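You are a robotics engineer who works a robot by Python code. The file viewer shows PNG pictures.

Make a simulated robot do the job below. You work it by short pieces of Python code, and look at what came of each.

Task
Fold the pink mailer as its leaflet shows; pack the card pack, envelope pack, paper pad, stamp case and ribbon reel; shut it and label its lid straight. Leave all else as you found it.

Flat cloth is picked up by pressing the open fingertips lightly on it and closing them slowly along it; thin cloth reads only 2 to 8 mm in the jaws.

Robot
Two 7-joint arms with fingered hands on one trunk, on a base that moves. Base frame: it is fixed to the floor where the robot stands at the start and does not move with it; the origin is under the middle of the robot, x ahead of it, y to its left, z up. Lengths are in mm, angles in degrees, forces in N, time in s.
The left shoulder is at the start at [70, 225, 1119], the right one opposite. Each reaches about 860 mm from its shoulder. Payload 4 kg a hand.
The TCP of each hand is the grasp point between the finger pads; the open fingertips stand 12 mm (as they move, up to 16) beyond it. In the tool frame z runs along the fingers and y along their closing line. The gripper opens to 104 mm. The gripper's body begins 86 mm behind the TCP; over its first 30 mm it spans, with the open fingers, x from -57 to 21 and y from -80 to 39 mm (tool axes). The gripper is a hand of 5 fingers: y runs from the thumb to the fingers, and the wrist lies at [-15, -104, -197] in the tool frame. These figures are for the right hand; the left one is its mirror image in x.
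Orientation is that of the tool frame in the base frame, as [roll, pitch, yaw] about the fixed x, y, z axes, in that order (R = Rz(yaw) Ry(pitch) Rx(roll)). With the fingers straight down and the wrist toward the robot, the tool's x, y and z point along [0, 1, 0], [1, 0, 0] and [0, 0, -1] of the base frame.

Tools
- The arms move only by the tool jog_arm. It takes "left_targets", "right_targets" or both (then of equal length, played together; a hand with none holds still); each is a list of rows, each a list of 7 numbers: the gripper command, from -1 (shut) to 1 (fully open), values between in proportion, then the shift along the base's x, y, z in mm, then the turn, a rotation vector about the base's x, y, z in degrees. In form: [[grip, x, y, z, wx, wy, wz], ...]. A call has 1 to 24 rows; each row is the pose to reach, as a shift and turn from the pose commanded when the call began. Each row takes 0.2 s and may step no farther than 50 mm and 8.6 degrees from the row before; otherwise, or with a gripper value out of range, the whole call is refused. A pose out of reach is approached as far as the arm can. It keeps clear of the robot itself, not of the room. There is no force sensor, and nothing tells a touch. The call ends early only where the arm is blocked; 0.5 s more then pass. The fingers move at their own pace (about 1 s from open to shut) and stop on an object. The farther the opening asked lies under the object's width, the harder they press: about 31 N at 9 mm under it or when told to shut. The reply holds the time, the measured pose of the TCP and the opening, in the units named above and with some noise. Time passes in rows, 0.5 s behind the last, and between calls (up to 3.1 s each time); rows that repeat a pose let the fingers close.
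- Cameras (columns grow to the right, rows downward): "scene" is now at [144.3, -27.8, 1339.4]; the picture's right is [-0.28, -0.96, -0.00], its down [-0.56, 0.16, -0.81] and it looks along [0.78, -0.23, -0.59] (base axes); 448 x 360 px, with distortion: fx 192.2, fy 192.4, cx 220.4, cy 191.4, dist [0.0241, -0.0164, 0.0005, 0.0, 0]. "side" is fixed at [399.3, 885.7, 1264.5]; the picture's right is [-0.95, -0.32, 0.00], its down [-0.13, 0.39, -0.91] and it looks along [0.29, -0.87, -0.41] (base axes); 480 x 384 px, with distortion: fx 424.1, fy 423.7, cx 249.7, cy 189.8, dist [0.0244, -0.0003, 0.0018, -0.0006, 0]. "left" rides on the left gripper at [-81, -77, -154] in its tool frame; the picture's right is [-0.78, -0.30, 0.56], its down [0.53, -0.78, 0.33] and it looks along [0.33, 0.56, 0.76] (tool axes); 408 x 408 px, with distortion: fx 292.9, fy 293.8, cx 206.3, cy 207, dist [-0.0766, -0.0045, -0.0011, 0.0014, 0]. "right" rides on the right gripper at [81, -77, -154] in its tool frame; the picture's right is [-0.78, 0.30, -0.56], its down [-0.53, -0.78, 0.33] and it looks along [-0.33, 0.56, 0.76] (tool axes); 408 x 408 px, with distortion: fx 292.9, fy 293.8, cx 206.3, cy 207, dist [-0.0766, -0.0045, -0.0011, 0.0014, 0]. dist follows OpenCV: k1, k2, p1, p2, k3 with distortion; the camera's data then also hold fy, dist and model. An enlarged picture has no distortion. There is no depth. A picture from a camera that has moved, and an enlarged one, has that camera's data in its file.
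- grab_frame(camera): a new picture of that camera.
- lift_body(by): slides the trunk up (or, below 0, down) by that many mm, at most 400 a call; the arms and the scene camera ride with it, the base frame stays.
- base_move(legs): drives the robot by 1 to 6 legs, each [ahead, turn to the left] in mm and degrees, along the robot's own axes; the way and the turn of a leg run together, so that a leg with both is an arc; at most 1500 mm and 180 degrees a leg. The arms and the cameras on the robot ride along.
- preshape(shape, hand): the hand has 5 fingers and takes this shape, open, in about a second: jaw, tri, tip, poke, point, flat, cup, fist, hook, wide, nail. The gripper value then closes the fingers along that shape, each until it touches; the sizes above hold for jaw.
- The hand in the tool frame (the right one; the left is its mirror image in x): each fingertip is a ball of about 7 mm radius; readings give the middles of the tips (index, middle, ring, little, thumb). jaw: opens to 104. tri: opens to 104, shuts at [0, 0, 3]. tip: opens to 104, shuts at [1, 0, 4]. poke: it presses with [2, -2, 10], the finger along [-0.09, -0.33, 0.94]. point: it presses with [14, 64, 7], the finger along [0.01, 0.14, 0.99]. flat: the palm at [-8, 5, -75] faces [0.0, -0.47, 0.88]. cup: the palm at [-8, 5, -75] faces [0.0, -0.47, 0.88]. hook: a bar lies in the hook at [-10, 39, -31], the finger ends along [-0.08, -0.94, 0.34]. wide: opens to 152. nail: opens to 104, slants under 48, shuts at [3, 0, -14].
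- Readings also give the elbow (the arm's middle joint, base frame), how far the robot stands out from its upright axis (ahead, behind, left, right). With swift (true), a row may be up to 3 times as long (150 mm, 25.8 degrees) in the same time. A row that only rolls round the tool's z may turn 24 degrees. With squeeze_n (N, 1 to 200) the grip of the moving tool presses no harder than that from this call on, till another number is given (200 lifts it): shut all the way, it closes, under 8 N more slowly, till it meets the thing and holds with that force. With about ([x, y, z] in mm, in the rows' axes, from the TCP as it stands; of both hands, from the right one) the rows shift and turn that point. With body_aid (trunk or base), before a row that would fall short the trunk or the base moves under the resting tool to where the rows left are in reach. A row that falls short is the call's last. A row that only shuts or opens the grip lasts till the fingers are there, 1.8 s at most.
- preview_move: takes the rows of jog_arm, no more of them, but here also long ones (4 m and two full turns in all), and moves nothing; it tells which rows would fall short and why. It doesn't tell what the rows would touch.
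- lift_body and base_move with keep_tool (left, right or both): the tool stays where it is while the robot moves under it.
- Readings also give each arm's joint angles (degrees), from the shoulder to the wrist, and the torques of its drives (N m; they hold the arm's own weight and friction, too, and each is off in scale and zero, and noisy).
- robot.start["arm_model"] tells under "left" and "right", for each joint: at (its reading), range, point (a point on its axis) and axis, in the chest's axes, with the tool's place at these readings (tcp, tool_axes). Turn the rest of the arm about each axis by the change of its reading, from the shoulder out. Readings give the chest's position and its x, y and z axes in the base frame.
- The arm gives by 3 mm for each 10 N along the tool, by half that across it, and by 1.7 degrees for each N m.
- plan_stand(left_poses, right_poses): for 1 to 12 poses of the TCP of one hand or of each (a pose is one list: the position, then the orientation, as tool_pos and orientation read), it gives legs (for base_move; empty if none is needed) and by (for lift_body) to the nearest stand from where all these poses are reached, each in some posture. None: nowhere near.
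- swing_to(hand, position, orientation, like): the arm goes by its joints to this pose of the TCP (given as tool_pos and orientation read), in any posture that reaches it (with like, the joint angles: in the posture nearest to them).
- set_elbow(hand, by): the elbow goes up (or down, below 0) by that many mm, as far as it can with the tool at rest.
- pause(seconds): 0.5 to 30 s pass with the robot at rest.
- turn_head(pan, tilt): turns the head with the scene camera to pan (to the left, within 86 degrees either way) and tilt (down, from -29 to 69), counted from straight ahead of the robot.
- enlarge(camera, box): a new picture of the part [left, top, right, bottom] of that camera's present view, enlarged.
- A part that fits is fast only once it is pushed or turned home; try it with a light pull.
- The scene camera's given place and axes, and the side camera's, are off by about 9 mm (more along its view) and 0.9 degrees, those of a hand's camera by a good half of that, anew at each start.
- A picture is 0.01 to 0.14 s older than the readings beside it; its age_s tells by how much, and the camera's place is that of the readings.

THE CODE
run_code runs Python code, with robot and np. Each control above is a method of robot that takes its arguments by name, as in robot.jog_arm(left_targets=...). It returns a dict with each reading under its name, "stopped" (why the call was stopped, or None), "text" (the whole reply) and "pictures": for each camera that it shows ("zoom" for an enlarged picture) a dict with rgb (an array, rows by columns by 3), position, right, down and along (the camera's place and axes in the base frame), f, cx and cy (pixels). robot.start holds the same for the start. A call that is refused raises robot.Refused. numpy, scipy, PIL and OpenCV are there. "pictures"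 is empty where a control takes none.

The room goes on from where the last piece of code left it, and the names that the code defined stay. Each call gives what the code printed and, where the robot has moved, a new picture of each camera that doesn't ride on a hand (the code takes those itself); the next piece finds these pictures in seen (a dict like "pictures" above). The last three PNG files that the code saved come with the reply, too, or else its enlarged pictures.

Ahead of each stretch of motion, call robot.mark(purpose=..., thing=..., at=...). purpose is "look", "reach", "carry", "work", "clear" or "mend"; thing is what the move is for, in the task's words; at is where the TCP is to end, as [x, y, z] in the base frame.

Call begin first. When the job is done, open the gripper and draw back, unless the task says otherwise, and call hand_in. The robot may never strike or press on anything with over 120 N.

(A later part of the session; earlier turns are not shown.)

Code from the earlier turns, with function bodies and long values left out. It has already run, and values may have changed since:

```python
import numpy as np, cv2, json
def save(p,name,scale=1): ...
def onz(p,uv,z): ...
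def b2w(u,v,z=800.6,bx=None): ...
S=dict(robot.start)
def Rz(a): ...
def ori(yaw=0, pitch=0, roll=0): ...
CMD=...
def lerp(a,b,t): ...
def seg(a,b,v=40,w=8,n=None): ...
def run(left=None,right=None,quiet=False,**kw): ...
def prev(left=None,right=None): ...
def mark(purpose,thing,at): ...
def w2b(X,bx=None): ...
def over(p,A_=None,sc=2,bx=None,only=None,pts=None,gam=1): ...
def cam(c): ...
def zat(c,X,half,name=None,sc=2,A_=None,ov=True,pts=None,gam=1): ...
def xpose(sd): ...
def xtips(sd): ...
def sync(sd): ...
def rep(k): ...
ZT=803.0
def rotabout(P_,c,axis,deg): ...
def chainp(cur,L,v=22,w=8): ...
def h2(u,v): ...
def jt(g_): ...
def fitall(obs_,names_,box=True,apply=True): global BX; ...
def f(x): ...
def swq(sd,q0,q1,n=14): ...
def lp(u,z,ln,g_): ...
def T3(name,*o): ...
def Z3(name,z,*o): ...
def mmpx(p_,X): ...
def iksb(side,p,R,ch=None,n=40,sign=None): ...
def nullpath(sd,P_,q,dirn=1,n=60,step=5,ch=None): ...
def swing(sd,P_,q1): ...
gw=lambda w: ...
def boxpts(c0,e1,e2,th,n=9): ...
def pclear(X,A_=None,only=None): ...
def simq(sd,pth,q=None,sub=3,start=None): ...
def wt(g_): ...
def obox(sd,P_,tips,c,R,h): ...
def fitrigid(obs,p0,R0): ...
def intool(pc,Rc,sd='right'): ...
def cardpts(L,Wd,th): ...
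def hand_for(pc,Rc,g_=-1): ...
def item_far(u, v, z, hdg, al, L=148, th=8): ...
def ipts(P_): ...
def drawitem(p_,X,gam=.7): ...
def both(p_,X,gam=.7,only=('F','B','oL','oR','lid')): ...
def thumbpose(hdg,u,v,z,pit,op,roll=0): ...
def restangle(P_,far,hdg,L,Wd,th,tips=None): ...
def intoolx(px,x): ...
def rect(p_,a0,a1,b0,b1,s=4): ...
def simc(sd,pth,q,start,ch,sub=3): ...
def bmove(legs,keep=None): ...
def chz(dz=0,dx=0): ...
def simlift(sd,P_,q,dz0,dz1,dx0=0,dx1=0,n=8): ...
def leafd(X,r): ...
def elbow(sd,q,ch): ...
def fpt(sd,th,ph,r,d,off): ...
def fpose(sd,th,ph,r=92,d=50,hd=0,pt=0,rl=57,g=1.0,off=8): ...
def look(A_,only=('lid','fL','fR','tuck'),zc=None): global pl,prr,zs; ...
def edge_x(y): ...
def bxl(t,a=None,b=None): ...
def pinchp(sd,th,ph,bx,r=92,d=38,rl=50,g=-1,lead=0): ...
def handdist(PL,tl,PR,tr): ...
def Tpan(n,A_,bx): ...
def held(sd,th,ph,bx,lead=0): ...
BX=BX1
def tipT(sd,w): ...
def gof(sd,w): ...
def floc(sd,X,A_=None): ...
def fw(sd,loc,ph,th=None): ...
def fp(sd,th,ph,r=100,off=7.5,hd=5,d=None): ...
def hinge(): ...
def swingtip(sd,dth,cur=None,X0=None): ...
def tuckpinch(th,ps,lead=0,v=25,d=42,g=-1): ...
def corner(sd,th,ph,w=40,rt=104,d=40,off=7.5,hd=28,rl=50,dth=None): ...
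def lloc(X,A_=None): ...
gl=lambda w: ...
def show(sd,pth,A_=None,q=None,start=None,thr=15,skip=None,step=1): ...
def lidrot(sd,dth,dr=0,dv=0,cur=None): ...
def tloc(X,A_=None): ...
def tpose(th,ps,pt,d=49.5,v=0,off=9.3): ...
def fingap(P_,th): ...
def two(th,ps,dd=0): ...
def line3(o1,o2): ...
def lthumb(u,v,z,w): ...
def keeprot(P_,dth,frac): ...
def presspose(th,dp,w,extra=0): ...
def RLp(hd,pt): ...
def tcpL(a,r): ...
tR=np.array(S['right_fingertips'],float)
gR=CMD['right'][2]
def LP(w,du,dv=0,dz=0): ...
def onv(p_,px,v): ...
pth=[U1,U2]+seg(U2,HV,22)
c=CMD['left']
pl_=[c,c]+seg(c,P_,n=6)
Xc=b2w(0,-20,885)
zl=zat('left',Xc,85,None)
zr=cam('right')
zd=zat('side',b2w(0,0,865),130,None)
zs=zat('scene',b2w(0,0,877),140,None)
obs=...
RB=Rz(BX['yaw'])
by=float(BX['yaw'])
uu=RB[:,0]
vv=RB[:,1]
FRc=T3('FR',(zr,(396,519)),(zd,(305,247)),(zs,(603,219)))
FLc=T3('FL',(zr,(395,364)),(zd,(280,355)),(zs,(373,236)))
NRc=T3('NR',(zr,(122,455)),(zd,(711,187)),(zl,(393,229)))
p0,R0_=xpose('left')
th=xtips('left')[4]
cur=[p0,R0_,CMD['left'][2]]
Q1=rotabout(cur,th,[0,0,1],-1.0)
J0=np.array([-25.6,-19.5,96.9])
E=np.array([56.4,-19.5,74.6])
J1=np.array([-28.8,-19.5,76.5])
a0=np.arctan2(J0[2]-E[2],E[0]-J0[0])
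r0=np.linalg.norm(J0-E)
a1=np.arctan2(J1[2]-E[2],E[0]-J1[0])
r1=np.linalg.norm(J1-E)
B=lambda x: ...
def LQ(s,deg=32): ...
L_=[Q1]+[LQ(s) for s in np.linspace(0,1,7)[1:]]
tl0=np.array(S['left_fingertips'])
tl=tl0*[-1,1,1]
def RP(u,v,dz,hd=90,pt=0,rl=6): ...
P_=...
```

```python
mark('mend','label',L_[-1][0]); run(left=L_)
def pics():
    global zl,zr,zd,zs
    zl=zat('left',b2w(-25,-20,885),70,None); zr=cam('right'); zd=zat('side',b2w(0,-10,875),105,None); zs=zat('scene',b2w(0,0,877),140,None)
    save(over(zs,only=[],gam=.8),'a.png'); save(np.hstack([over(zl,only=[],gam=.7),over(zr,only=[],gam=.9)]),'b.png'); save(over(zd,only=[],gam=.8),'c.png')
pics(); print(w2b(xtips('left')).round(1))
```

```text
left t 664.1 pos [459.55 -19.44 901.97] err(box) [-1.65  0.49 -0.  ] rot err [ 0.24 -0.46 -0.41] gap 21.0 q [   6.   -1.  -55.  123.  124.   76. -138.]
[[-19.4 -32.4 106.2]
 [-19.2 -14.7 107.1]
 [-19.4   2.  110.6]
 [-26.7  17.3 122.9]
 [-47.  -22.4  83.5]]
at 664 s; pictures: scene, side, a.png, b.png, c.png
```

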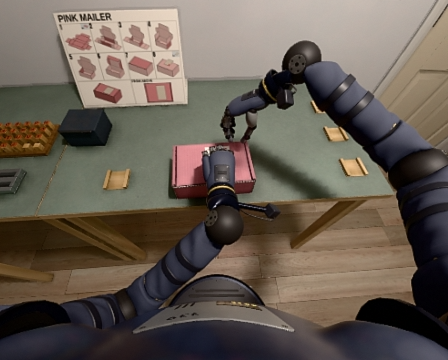

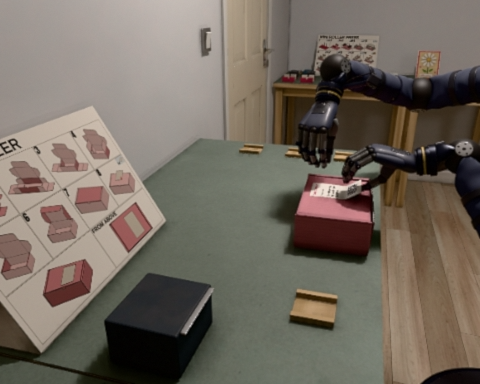

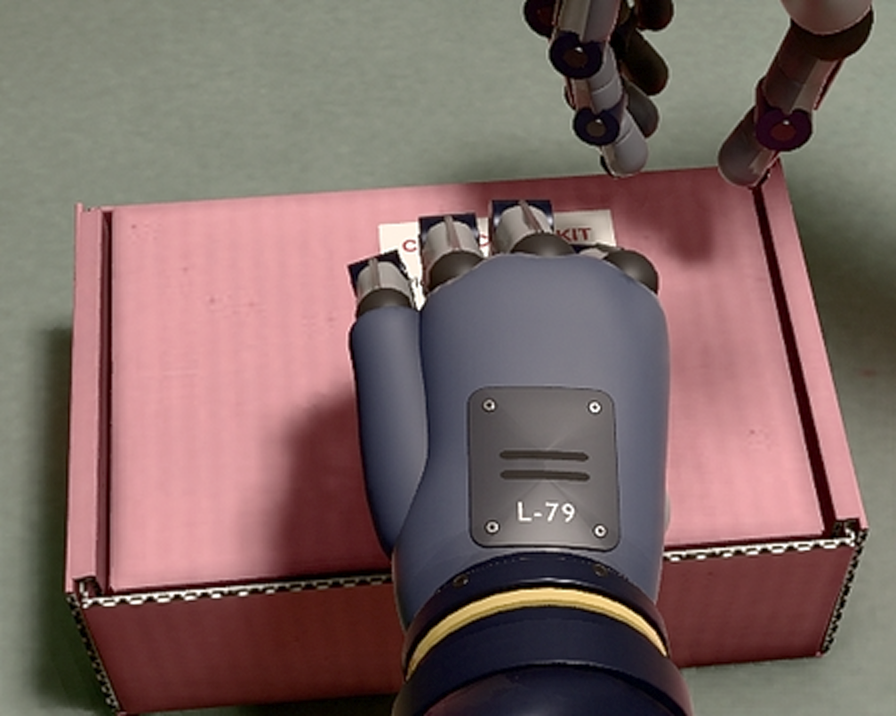

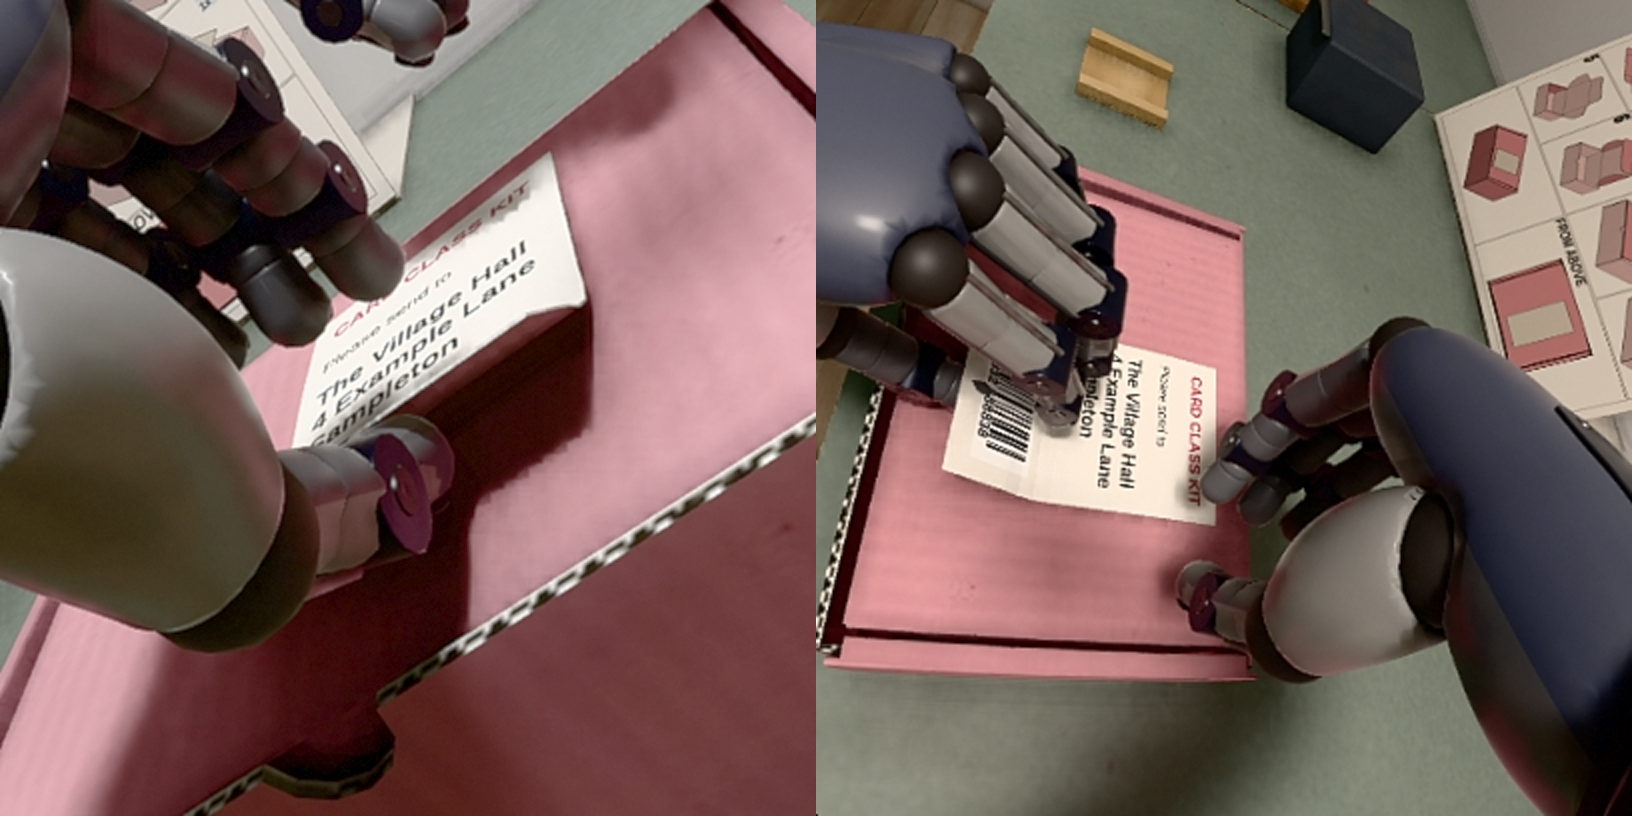

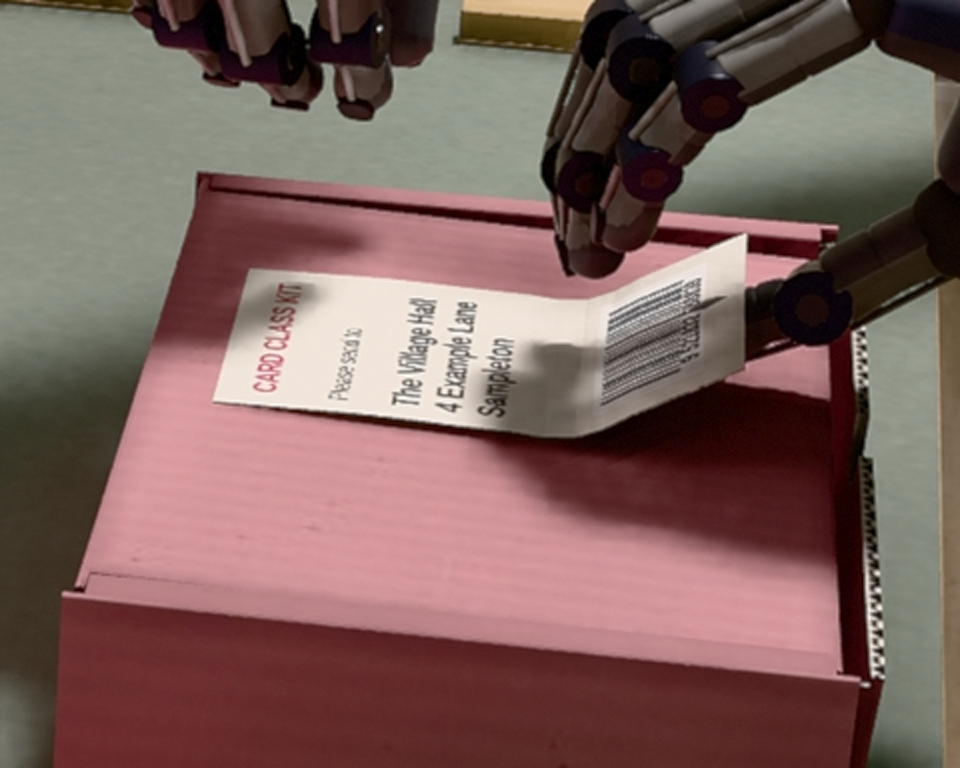

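```python
FRc=T3('FR',(zr,(399,525)),(zd,(249,268)),(zs,(610,210)),(zl,(551,152))); FLc=T3('FL',(zr,(399,368)),(zd,(213,402)),(zs,(379,224))); NRc=T3('NR',(zr,(127,470)),(zd,(747,234)))
for n,X in (('FR',FRc),('FL',FLc),('NR',NRc)): print(n,w2b(X).round(1))
print('right',[w2b(onz(zr,h2(*u),877.5)).round(1)[:2] for u in [(399,525),(399,368),(217,500),(428,241),(433,600)]])
print('scene',[w2b(onz(zs,h2(*u),877.5)).round(1)[:2] for u in [(610,210),(379,224),(112,207),(700,170)]])
print([onv(zd,px,w2b(FLc)[1]).round(1).tolist() for px in [(213,402),(300,410),(400,421),(500,431),(575,438),(650,410),(745,368)]])
print([onv(zd,px,w2b(FRc)[1]).round(1).tolist() for px in [(249,268),(400,277),(500,290),(585,299),(660,272),(747,234)]])
```

```text
FR [553.2 -43.5 877.8] [1.9, 0.5, 0.7, 1.6]
FL [546.9  31.9 877.6] [1.1, 0.3, 1.2]
NR [444.7 -55.1 896.5] [0.8, 0.8]
FR [ 56.9 -56.5  74.8]
FL [57.2 19.1 74.6]
NR [-52.3 -58.6  93.5]
right [array([ 56.2, -58.3]), array([56.5, 18. ]), array([-19. , -58.2]), array([ 74.8, 105.1]), array([ 71.6, -88.1])]
scene [array([ 58. , -56.4]), array([58.7, 19.8]), array([ 74.1, 106.7]), array([ 73.3, -88.8])]
[[57.0, 19.1, 74.6], [38.3, 19.1, 74.7], [17.0, 19.1, 74.4], [-4.0, 19.1, 74.4], [-19.7, 19.1, 74.4], [-34.5, 19.1, 82.6], [-52.8, 19.1, 94.2]]
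[[57.1, -56.5, 75.2], [22.6, -56.5, 76.4], [-0.0, -56.5, 75.4], [-19.1, -56.5, 75.1], [-34.9, -56.5, 83.3], [-52.9, -56.5, 94.3]]
at 664 s; pictures: none, as the robot has not moved
```

```python
tR=np.array(S['right_fingertips'],float); sync('right')
Ph=RP(25,-3,16,88,0,5); Pt=RP(25,-3,1,88,0,5); Pp=RP(25,-3,-7,88,0,5)
PLn=xpose('left'); tl=np.array(S['left_fingertips'])*[-1,1,1]
pth=chainp(CMD['right'],[Ph],22)+[lerp(Ph,Pt,.6),Pt,lerp(Pt,Pp,.5),Pp,Pp]
print(w2b(tR@Pp[1].T+Pp[0]).round(1)); print(simq('right',pth)[-1], [handdist(PLn,tl,P_,tR) for P_ in pth])
assert min(handdist(PLn,tl,P_,tR)[0] for P_ in pth)>=7
mark('work','label',Pp[0]); run(right=pth)
pics(); print(w2b(xtips('right')).round(1)); rep('left')
```

```text
[[  7.7  -2.8  76. ]
 [ 25.3  -3.3  74.4]
 [ 41.9  -2.9  78.1]
 [ 56.9  -1.   88.5]
 [ 12.8 -38.   77.5]]
(True, array([ 64.48,  23.69, -62.5 ,  85.73,  91.73, -77.37, -38.25])) [(32, 'indextip', 'indextip'), (22, 'middletip', 'indextip'), (13, 'ringtip', 'indextip'), (13, 'ringtip', 'index'), (14, 'ringtip', 'index'), (14, 'ringtip', 'index'), (14, 'ringtip', 'index'), (14, 'ringtip', 'index')]
right t 666.2 pos [506.65  -9.23 888.49] err(box) [-0.08  1.29  5.37] rot err [ 0.02 -0.58  0.18] gap 19.0 q [ 64.  24. -62.  86.  91. -78. -38.]
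[[  7.6  -1.5  81.3]
 [ 25.3  -2.8  82.1]
 [ 41.8  -1.5  83.7]
 [ 56.7   0.4  94.3]
 [ 12.8 -36.7  82.9]]
left t 666.2 pos [459.9  -19.08 900.97] err(box) [-1.27  0.82 -1.  ] rot err [ 0.17  0.02 -0.39] gap 20.3 q [   7.   -1.  -54.  123.  125.   76. -139.]
at 666 s; pictures: scene, side, a.png, b.png, c.png
```

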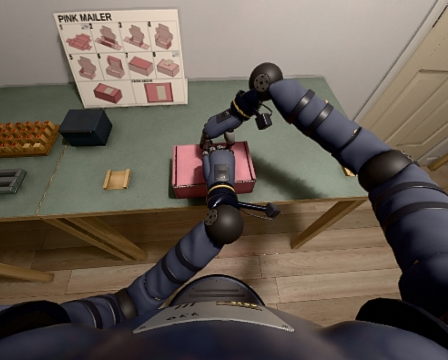

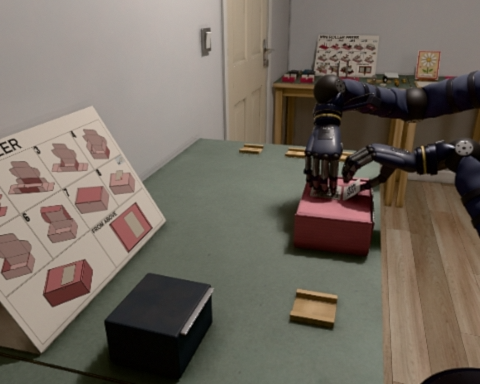

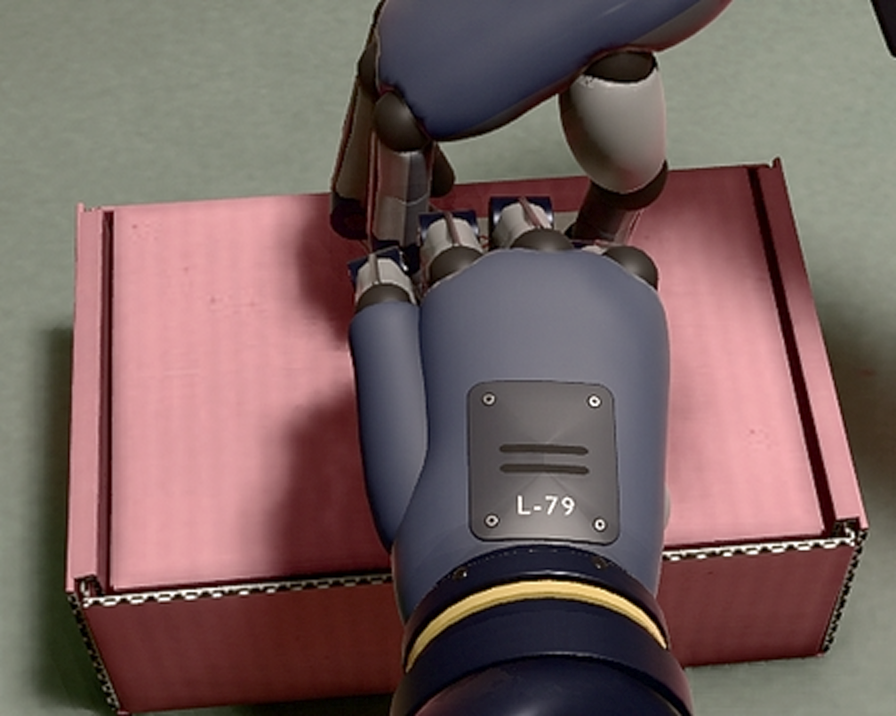

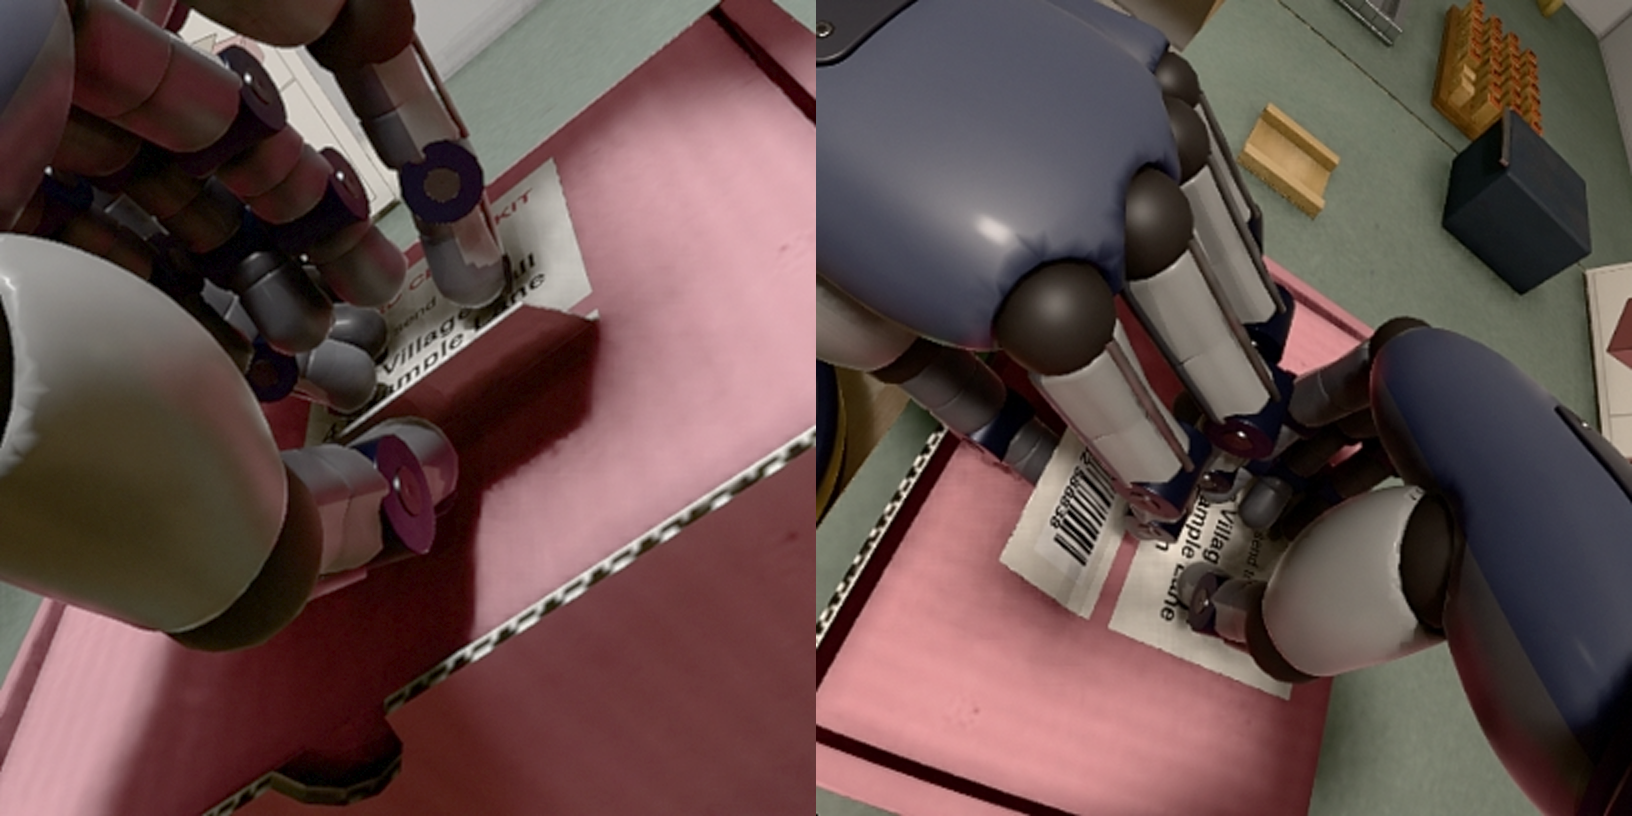

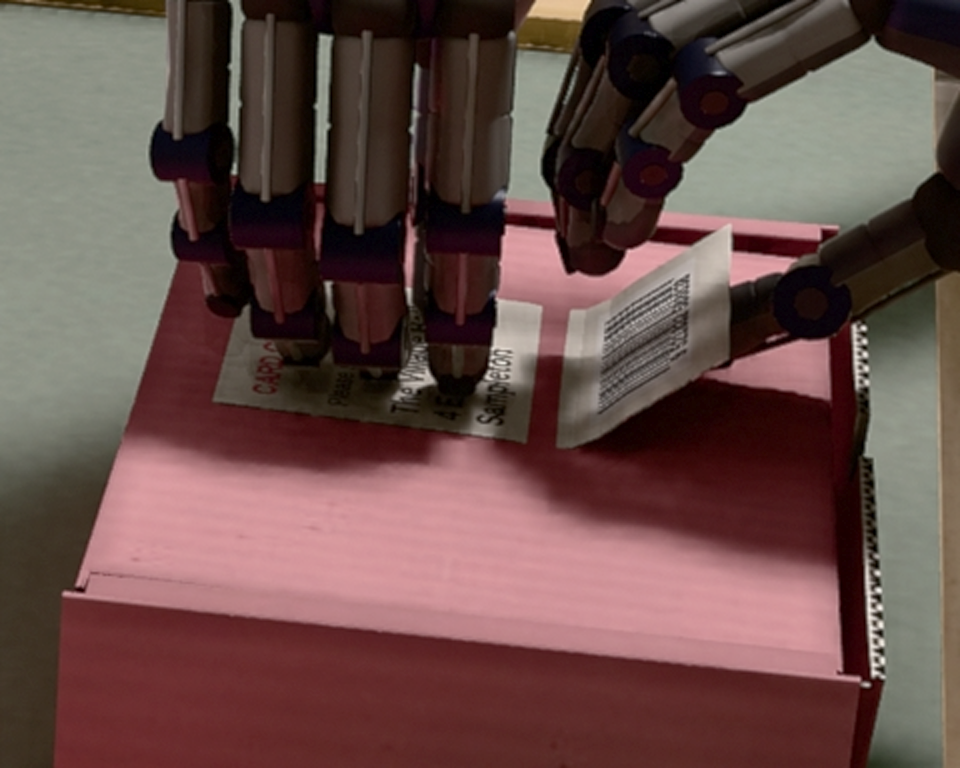

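```python
c=CMD['left']; L_=[[c[0]-uu*d,c[1],c[2]] for d in (2,4.5,7)]
mark('clear','label',L_[-1][0]); run(left=L_)
pics(); rep('right'); print(w2b(xtips('left')[4]).round(1))
```

```text
left t 668.0 pos [456.   -21.46 901.48] err(box) [ 1.64 -1.21 -0.5 ] rot err [ 0.21 -0.07  0.04] gap 18.7 q [   9.    1.  -58.  123.  125.   80. -136.]
right t 668.0 pos [506.03  -9.76 890.19] err(box) [-0.75  0.82  7.07] rot err [ 0.26 -0.73  0.2 ] gap 17.9 q [ 64.  24. -62.  86.  91. -78. -38.]
[-49.6 -24.6  85.8]
at 668 s; pictures: scene, side, a.png, b.png, c.png
```

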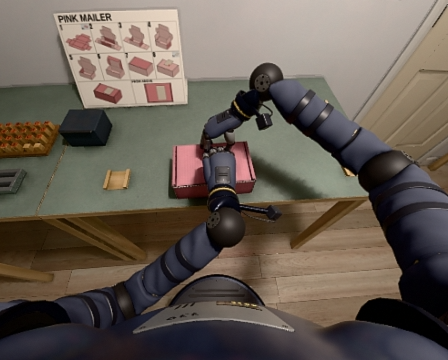

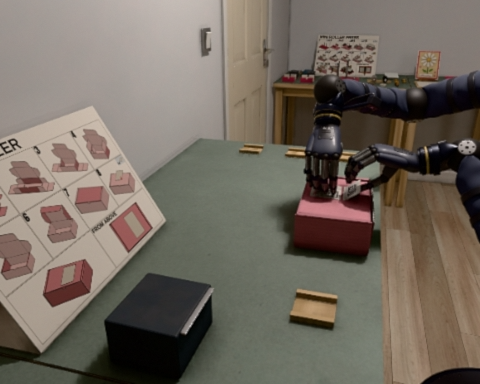

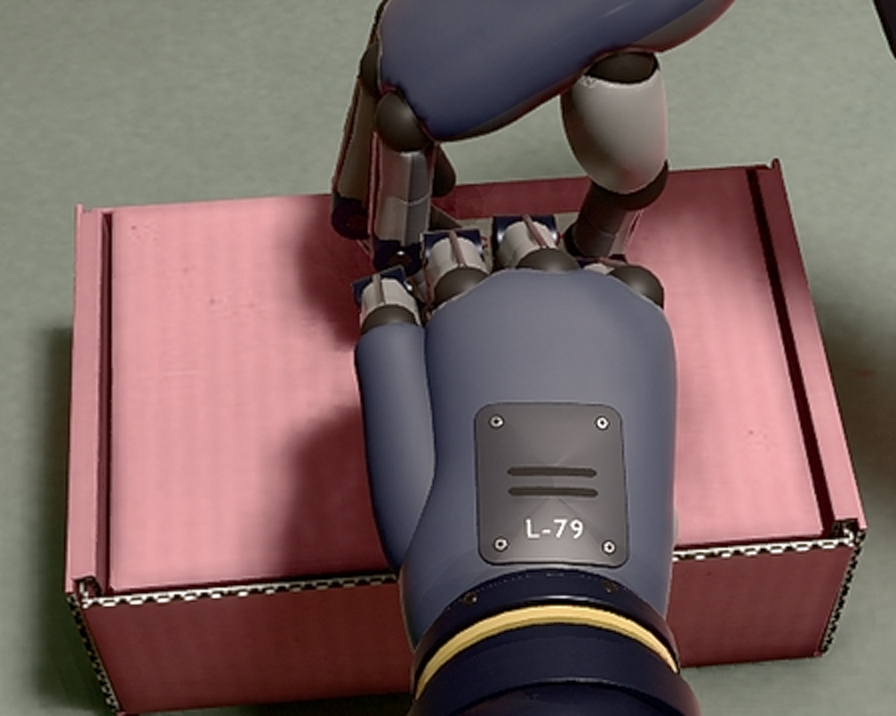

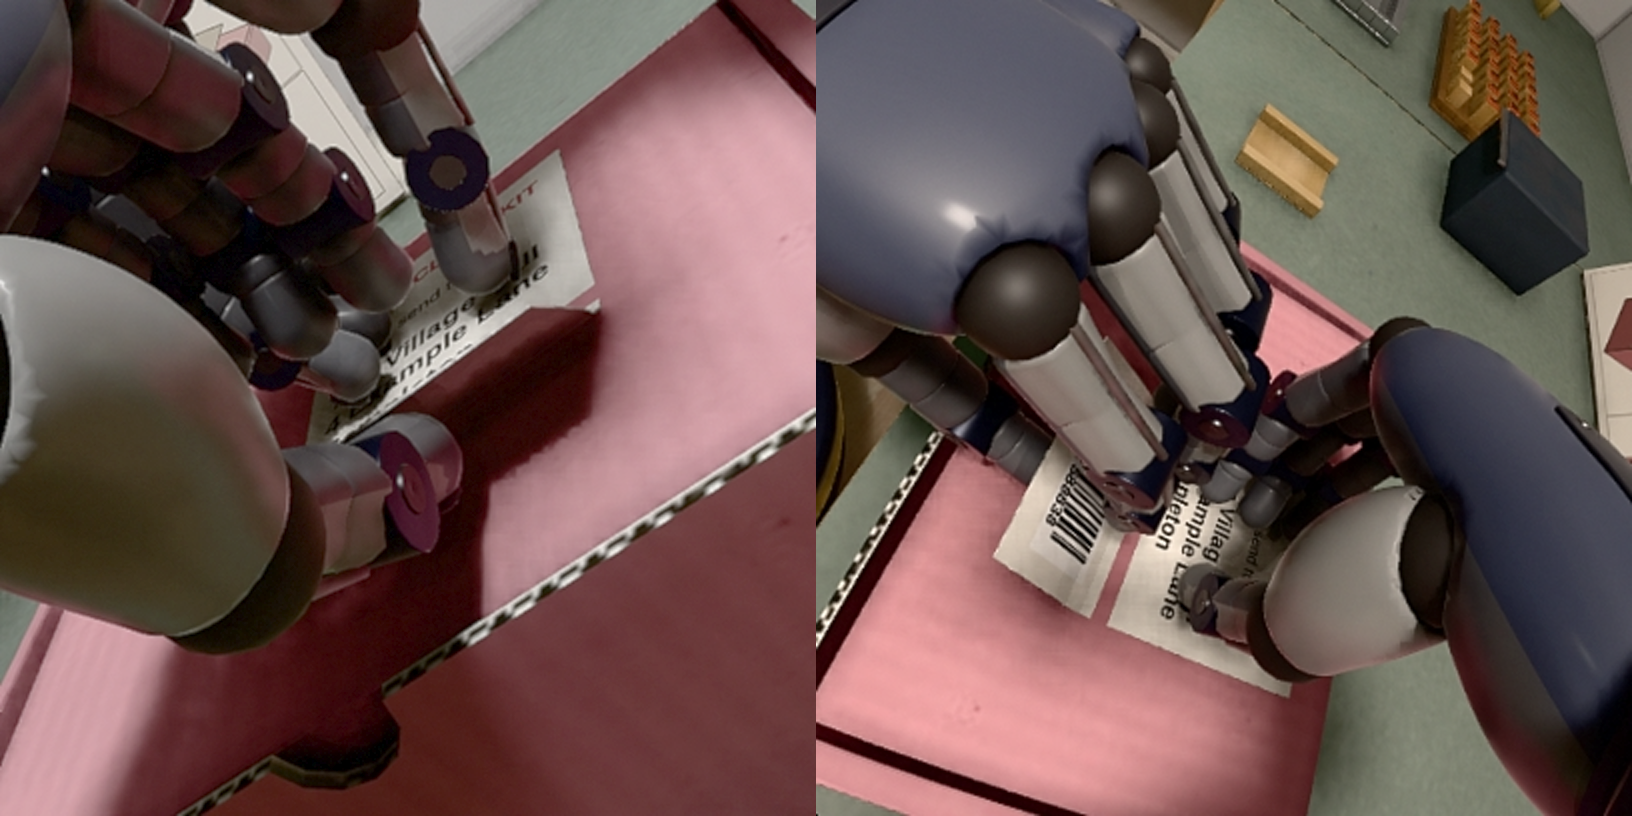

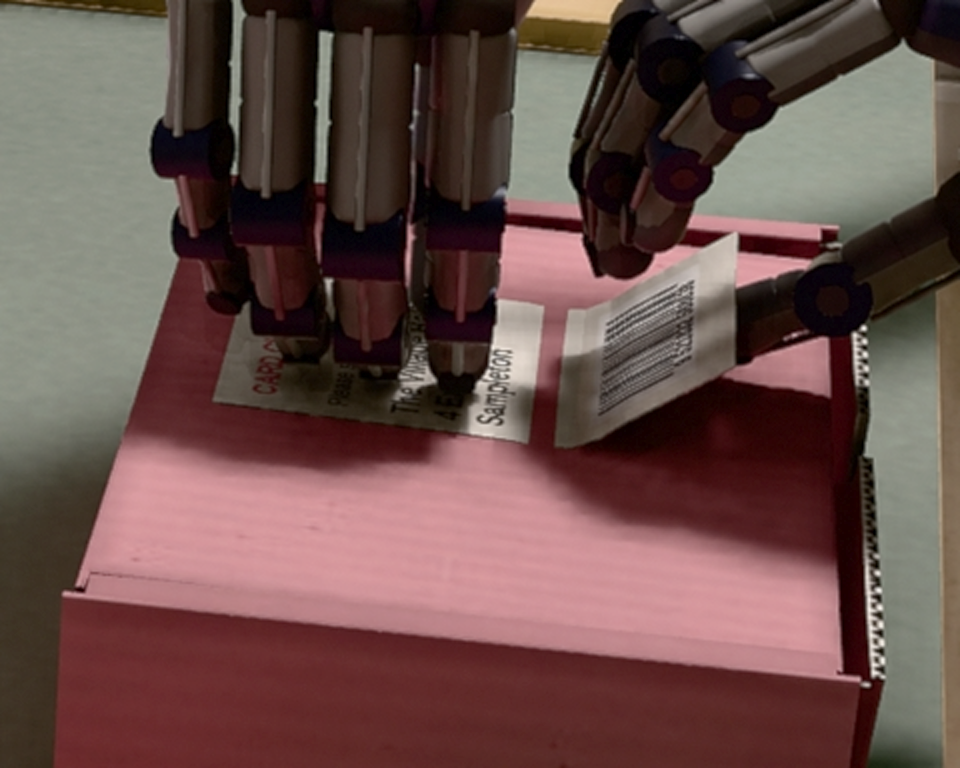

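```python
c=CMD['left']; L_=[[c[0]-uu*d+[0,0,d*.1],c[1],c[2]] for d in (3,6,9)]
mark('clear','label',L_[-1][0]); run(left=L_)
pics(); rep('right'); print(w2b(xtips('left')[4]).round(1))
```

```text
left t 669.0 pos [446.3  -21.51 903.22] err(box) [ 0.97 -0.42  0.35] rot err [ 0.14 -0.13  0.01] gap 18.7 q [   8.    1.  -59.  124.  124.   81. -136.]
right t 669.0 pos [505.84  -9.93 890.31] err(box) [-0.95  0.67  7.19] rot err [ 0.27 -0.74  0.2 ] gap 21.3 q [ 64.  24. -62.  86.  91. -78. -38.]
[-59.2 -23.8  87.5]
at 669 s; pictures: scene, side, a.png, b.png, c.png
```

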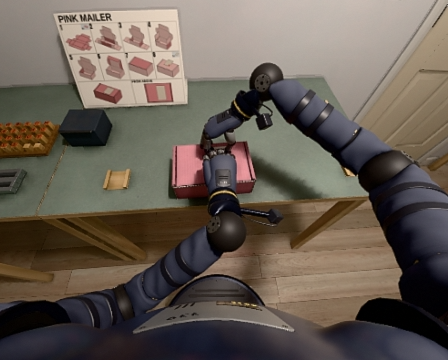

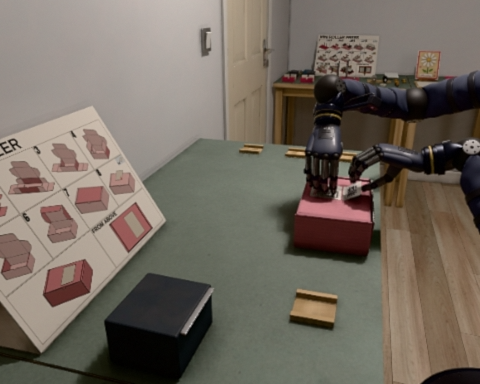

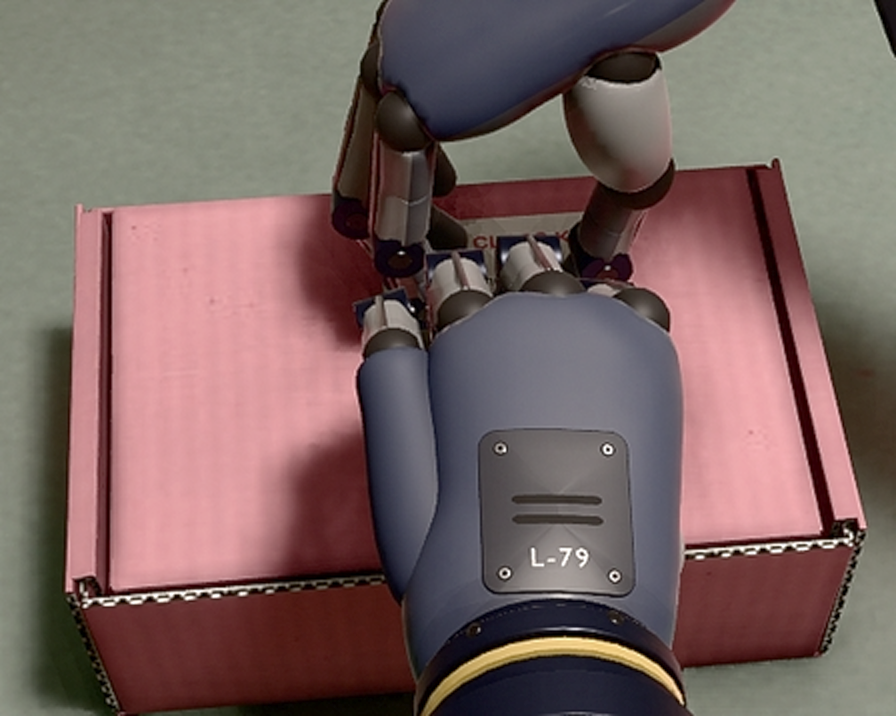

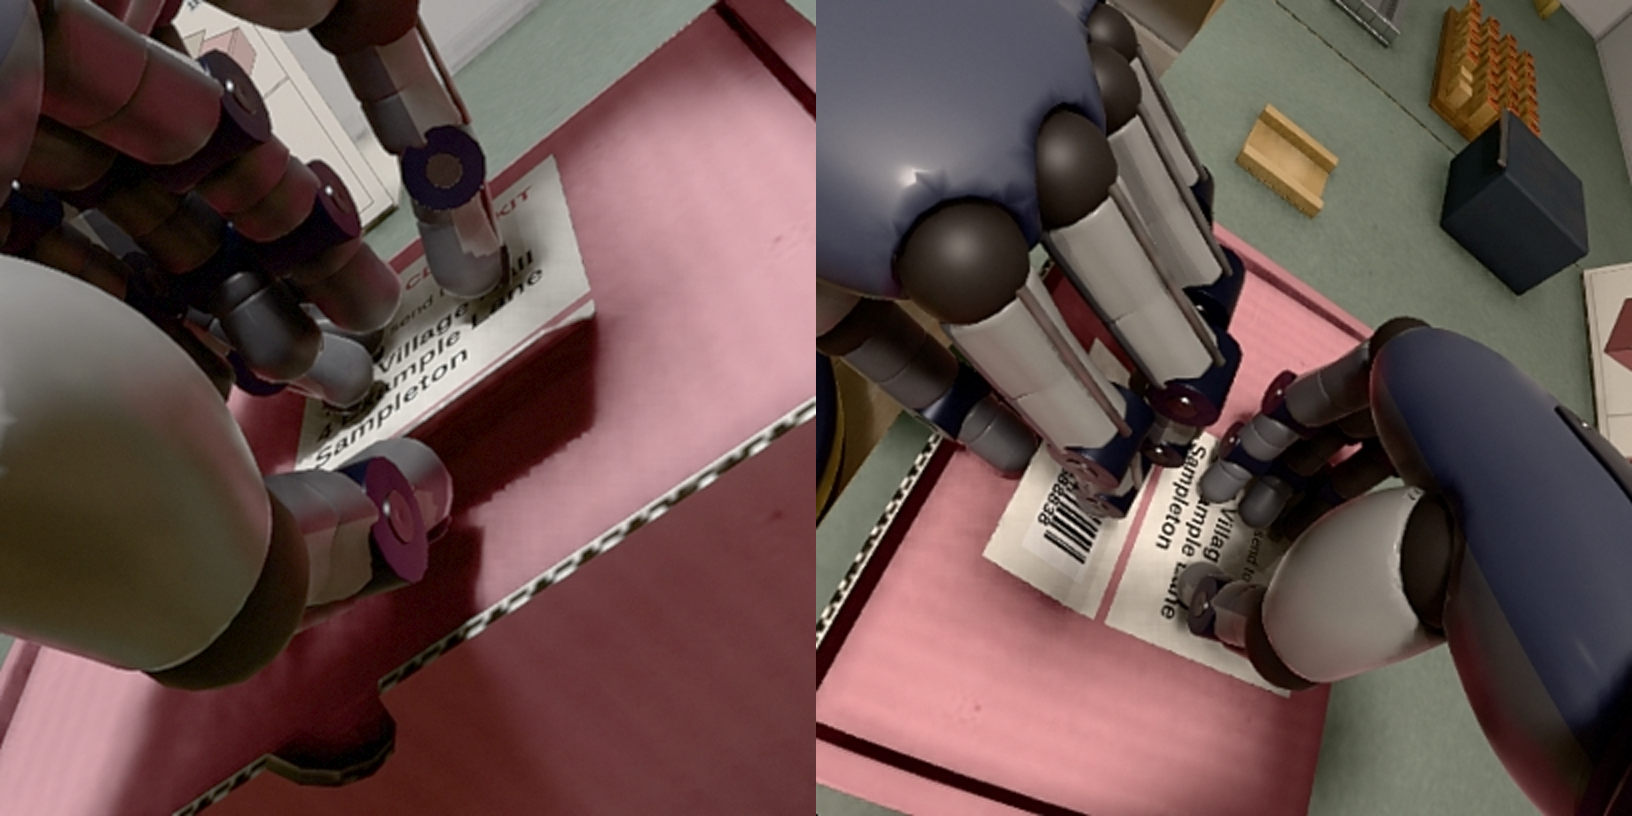

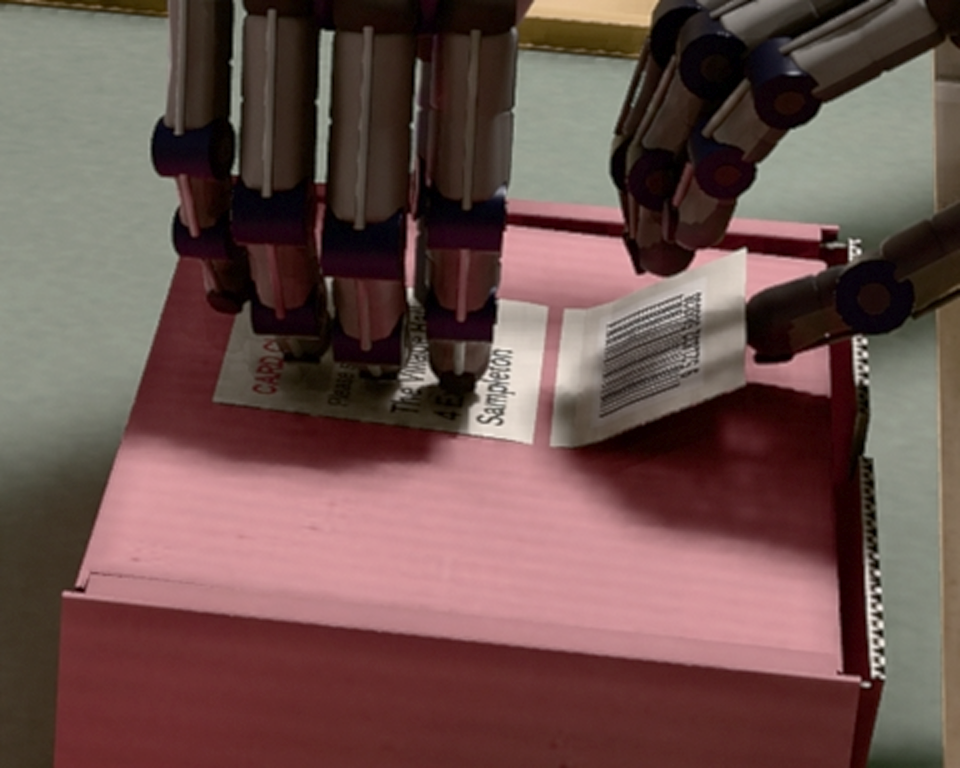

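```python
c=CMD['left']; g=c[2]
L_=[[c[0]-uu*6+[0,0,1],c[1],g],[c[0]-uu*14+[0,0,4],c[1],g],[c[0]-uu*24+vv*4+[0,0,16],c[1],g]]
M_=[c[0]-uu*34+vv*30+[0,0,45],c[1],gl(30)]
LF=[np.array([415,250,1000.]),ori(-5,42,0),gl(70)]
L_+=chainp(L_[-1],[M_,LF],30)
show('left',L_,step=2); print(min(handdist(P_,tl,xpose('right'),tR) for P_ in L_))
if prev(left=L_):
    mark('clear','label',LF[0]); run(left=L_,squeeze_n=200)
    zr=cam('right'); zd=zat('side',b2w(0,-10,875),105,None); zs=zat('scene',b2w(0,0,877),140,None)
    save(over(zs,only=[],gam=.8),'a.png'); save(over(zr,only=[],gam=.9),'b.png'); save(over(zd,only=[],gam=.8),'c.png')
```

```text
l True [   8    1  -59  125  123   82 -137] [-55 -25 101] [122 211 814] {'F': (11, 'thumbtip'), 'lid': (9, 'thumbtip'), 'tuck': (11, 'thumbtip')}
l True [   7    0  -61  129  121   84 -139] [-73 -21 116] [115 206 813] {}
l True [   7    0  -60  136  123   88 -146] [-83   5 145] [117 209 813] {}
l False [   5    7  -53  144  130   85 -148] [-76  59 156] [108 249 812] {}
l False [  -7   -1  -36  144  137   67 -160] [-70 113 168] [ 44 209 810] {}
l False [  -9    0  -14  144  163   56 -172] [-64 167 180] [ 35 218 810] {}
l False [  -9    1   -9  144  164   53 -172] [-58 221 191] [ 32 229 810] {}
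l False [  -9    2   -6  144  164   52 -172] [-55 248 197] [ 33 233 810] {}
(32, 'ringtip', 'index')
left hand would fall short: row 7, 8, 9, 10, 11, 12, 13, 14 (row 7: joint 4 at its end (1 is at the shoulder); short by 11.0 mm and 0.0 degrees; the last pose is in reach with the trunk moved by 150.0 mm; with body_aid the robot looks for a place from which the rows are in reach)
at 669 s; pictures: scene, side
```

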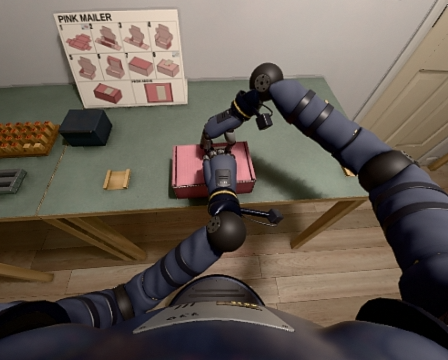

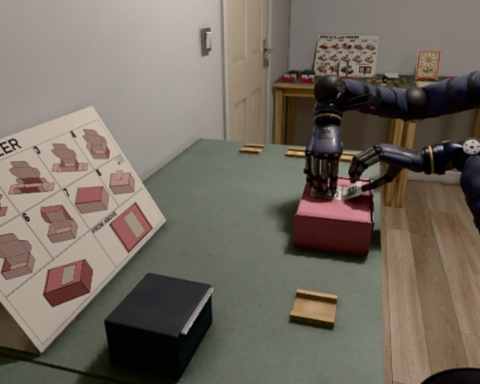

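```python
L_=[[c[0]-uu*6+[0,0,1],c[1],g],[c[0]-uu*14+[0,0,4],c[1],g],[c[0]-uu*22+vv*6+[0,0,15],c[1],g]]
M_=[c[0]-uu*20+vv*62+[0,0,32],ori(5,46,0),gl(30)]
LF=[np.array([490,240,955.]),ori(0,55,0),gl(70)]
L_+=chainp(L_[-1],[M_,LF],32)
show('left',L_,step=2); print(min(handdist(P_,tl,xpose('right'),tR) for P_ in L_))
if prev(left=L_):
    mark('clear','label',LF[0]); run(left=L_,squeeze_n=200)
    zr=cam('right'); zd=zat('side',b2w(0,-10,875),105,None); zs=zat('scene',b2w(0,0,877),140,None)
    save(over(zs,only=[],gam=.8),'a.png'); save(over(zr,only=[],gam=.9),'b.png'); save(over(zd,only=[],gam=.8),'c.png')
```

```text
l True [   8    1  -59  125  123   82 -137] [-55 -25 101] [122 211 814] {'F': (11, 'thumbtip'), 'lid': (9, 'thumbtip'), 'tuck': (11, 'thumbtip')}
l True [   7    0  -61  129  122   84 -139] [-71 -19 115] [116 208 813] {}
l True [   4   10  -58  137  119   80 -133] [-69  37 132] [100 262 813] {}
l True [   4   22  -50  142  128   75 -129] [-44  93 138] [100 332 829] {}
l True [   2   35  -40  144  136   67 -121] [-19 148 143] [ 92 403 863] {}
l True [  -3   48  -28  142  141   57 -109] [  6 204 149] [ 76 463 912] {}
l True [  -6   54  -22  140  142   52 -102] [ 19 231 152] [ 66 486 938] {}
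(32, 'ringtip', 'index')
every row is in reach
left t 672.6 pos [489.05 240.83 953.75] err(box) [-0.87  0.91 -1.25] rot err [ 0.   -0.23 -0.09] gap 69.8 q [  -6.   55.  -23.  140.  140.   52. -101.]
at 673 s; pictures: scene, side, a.png, b.png, c.png
```

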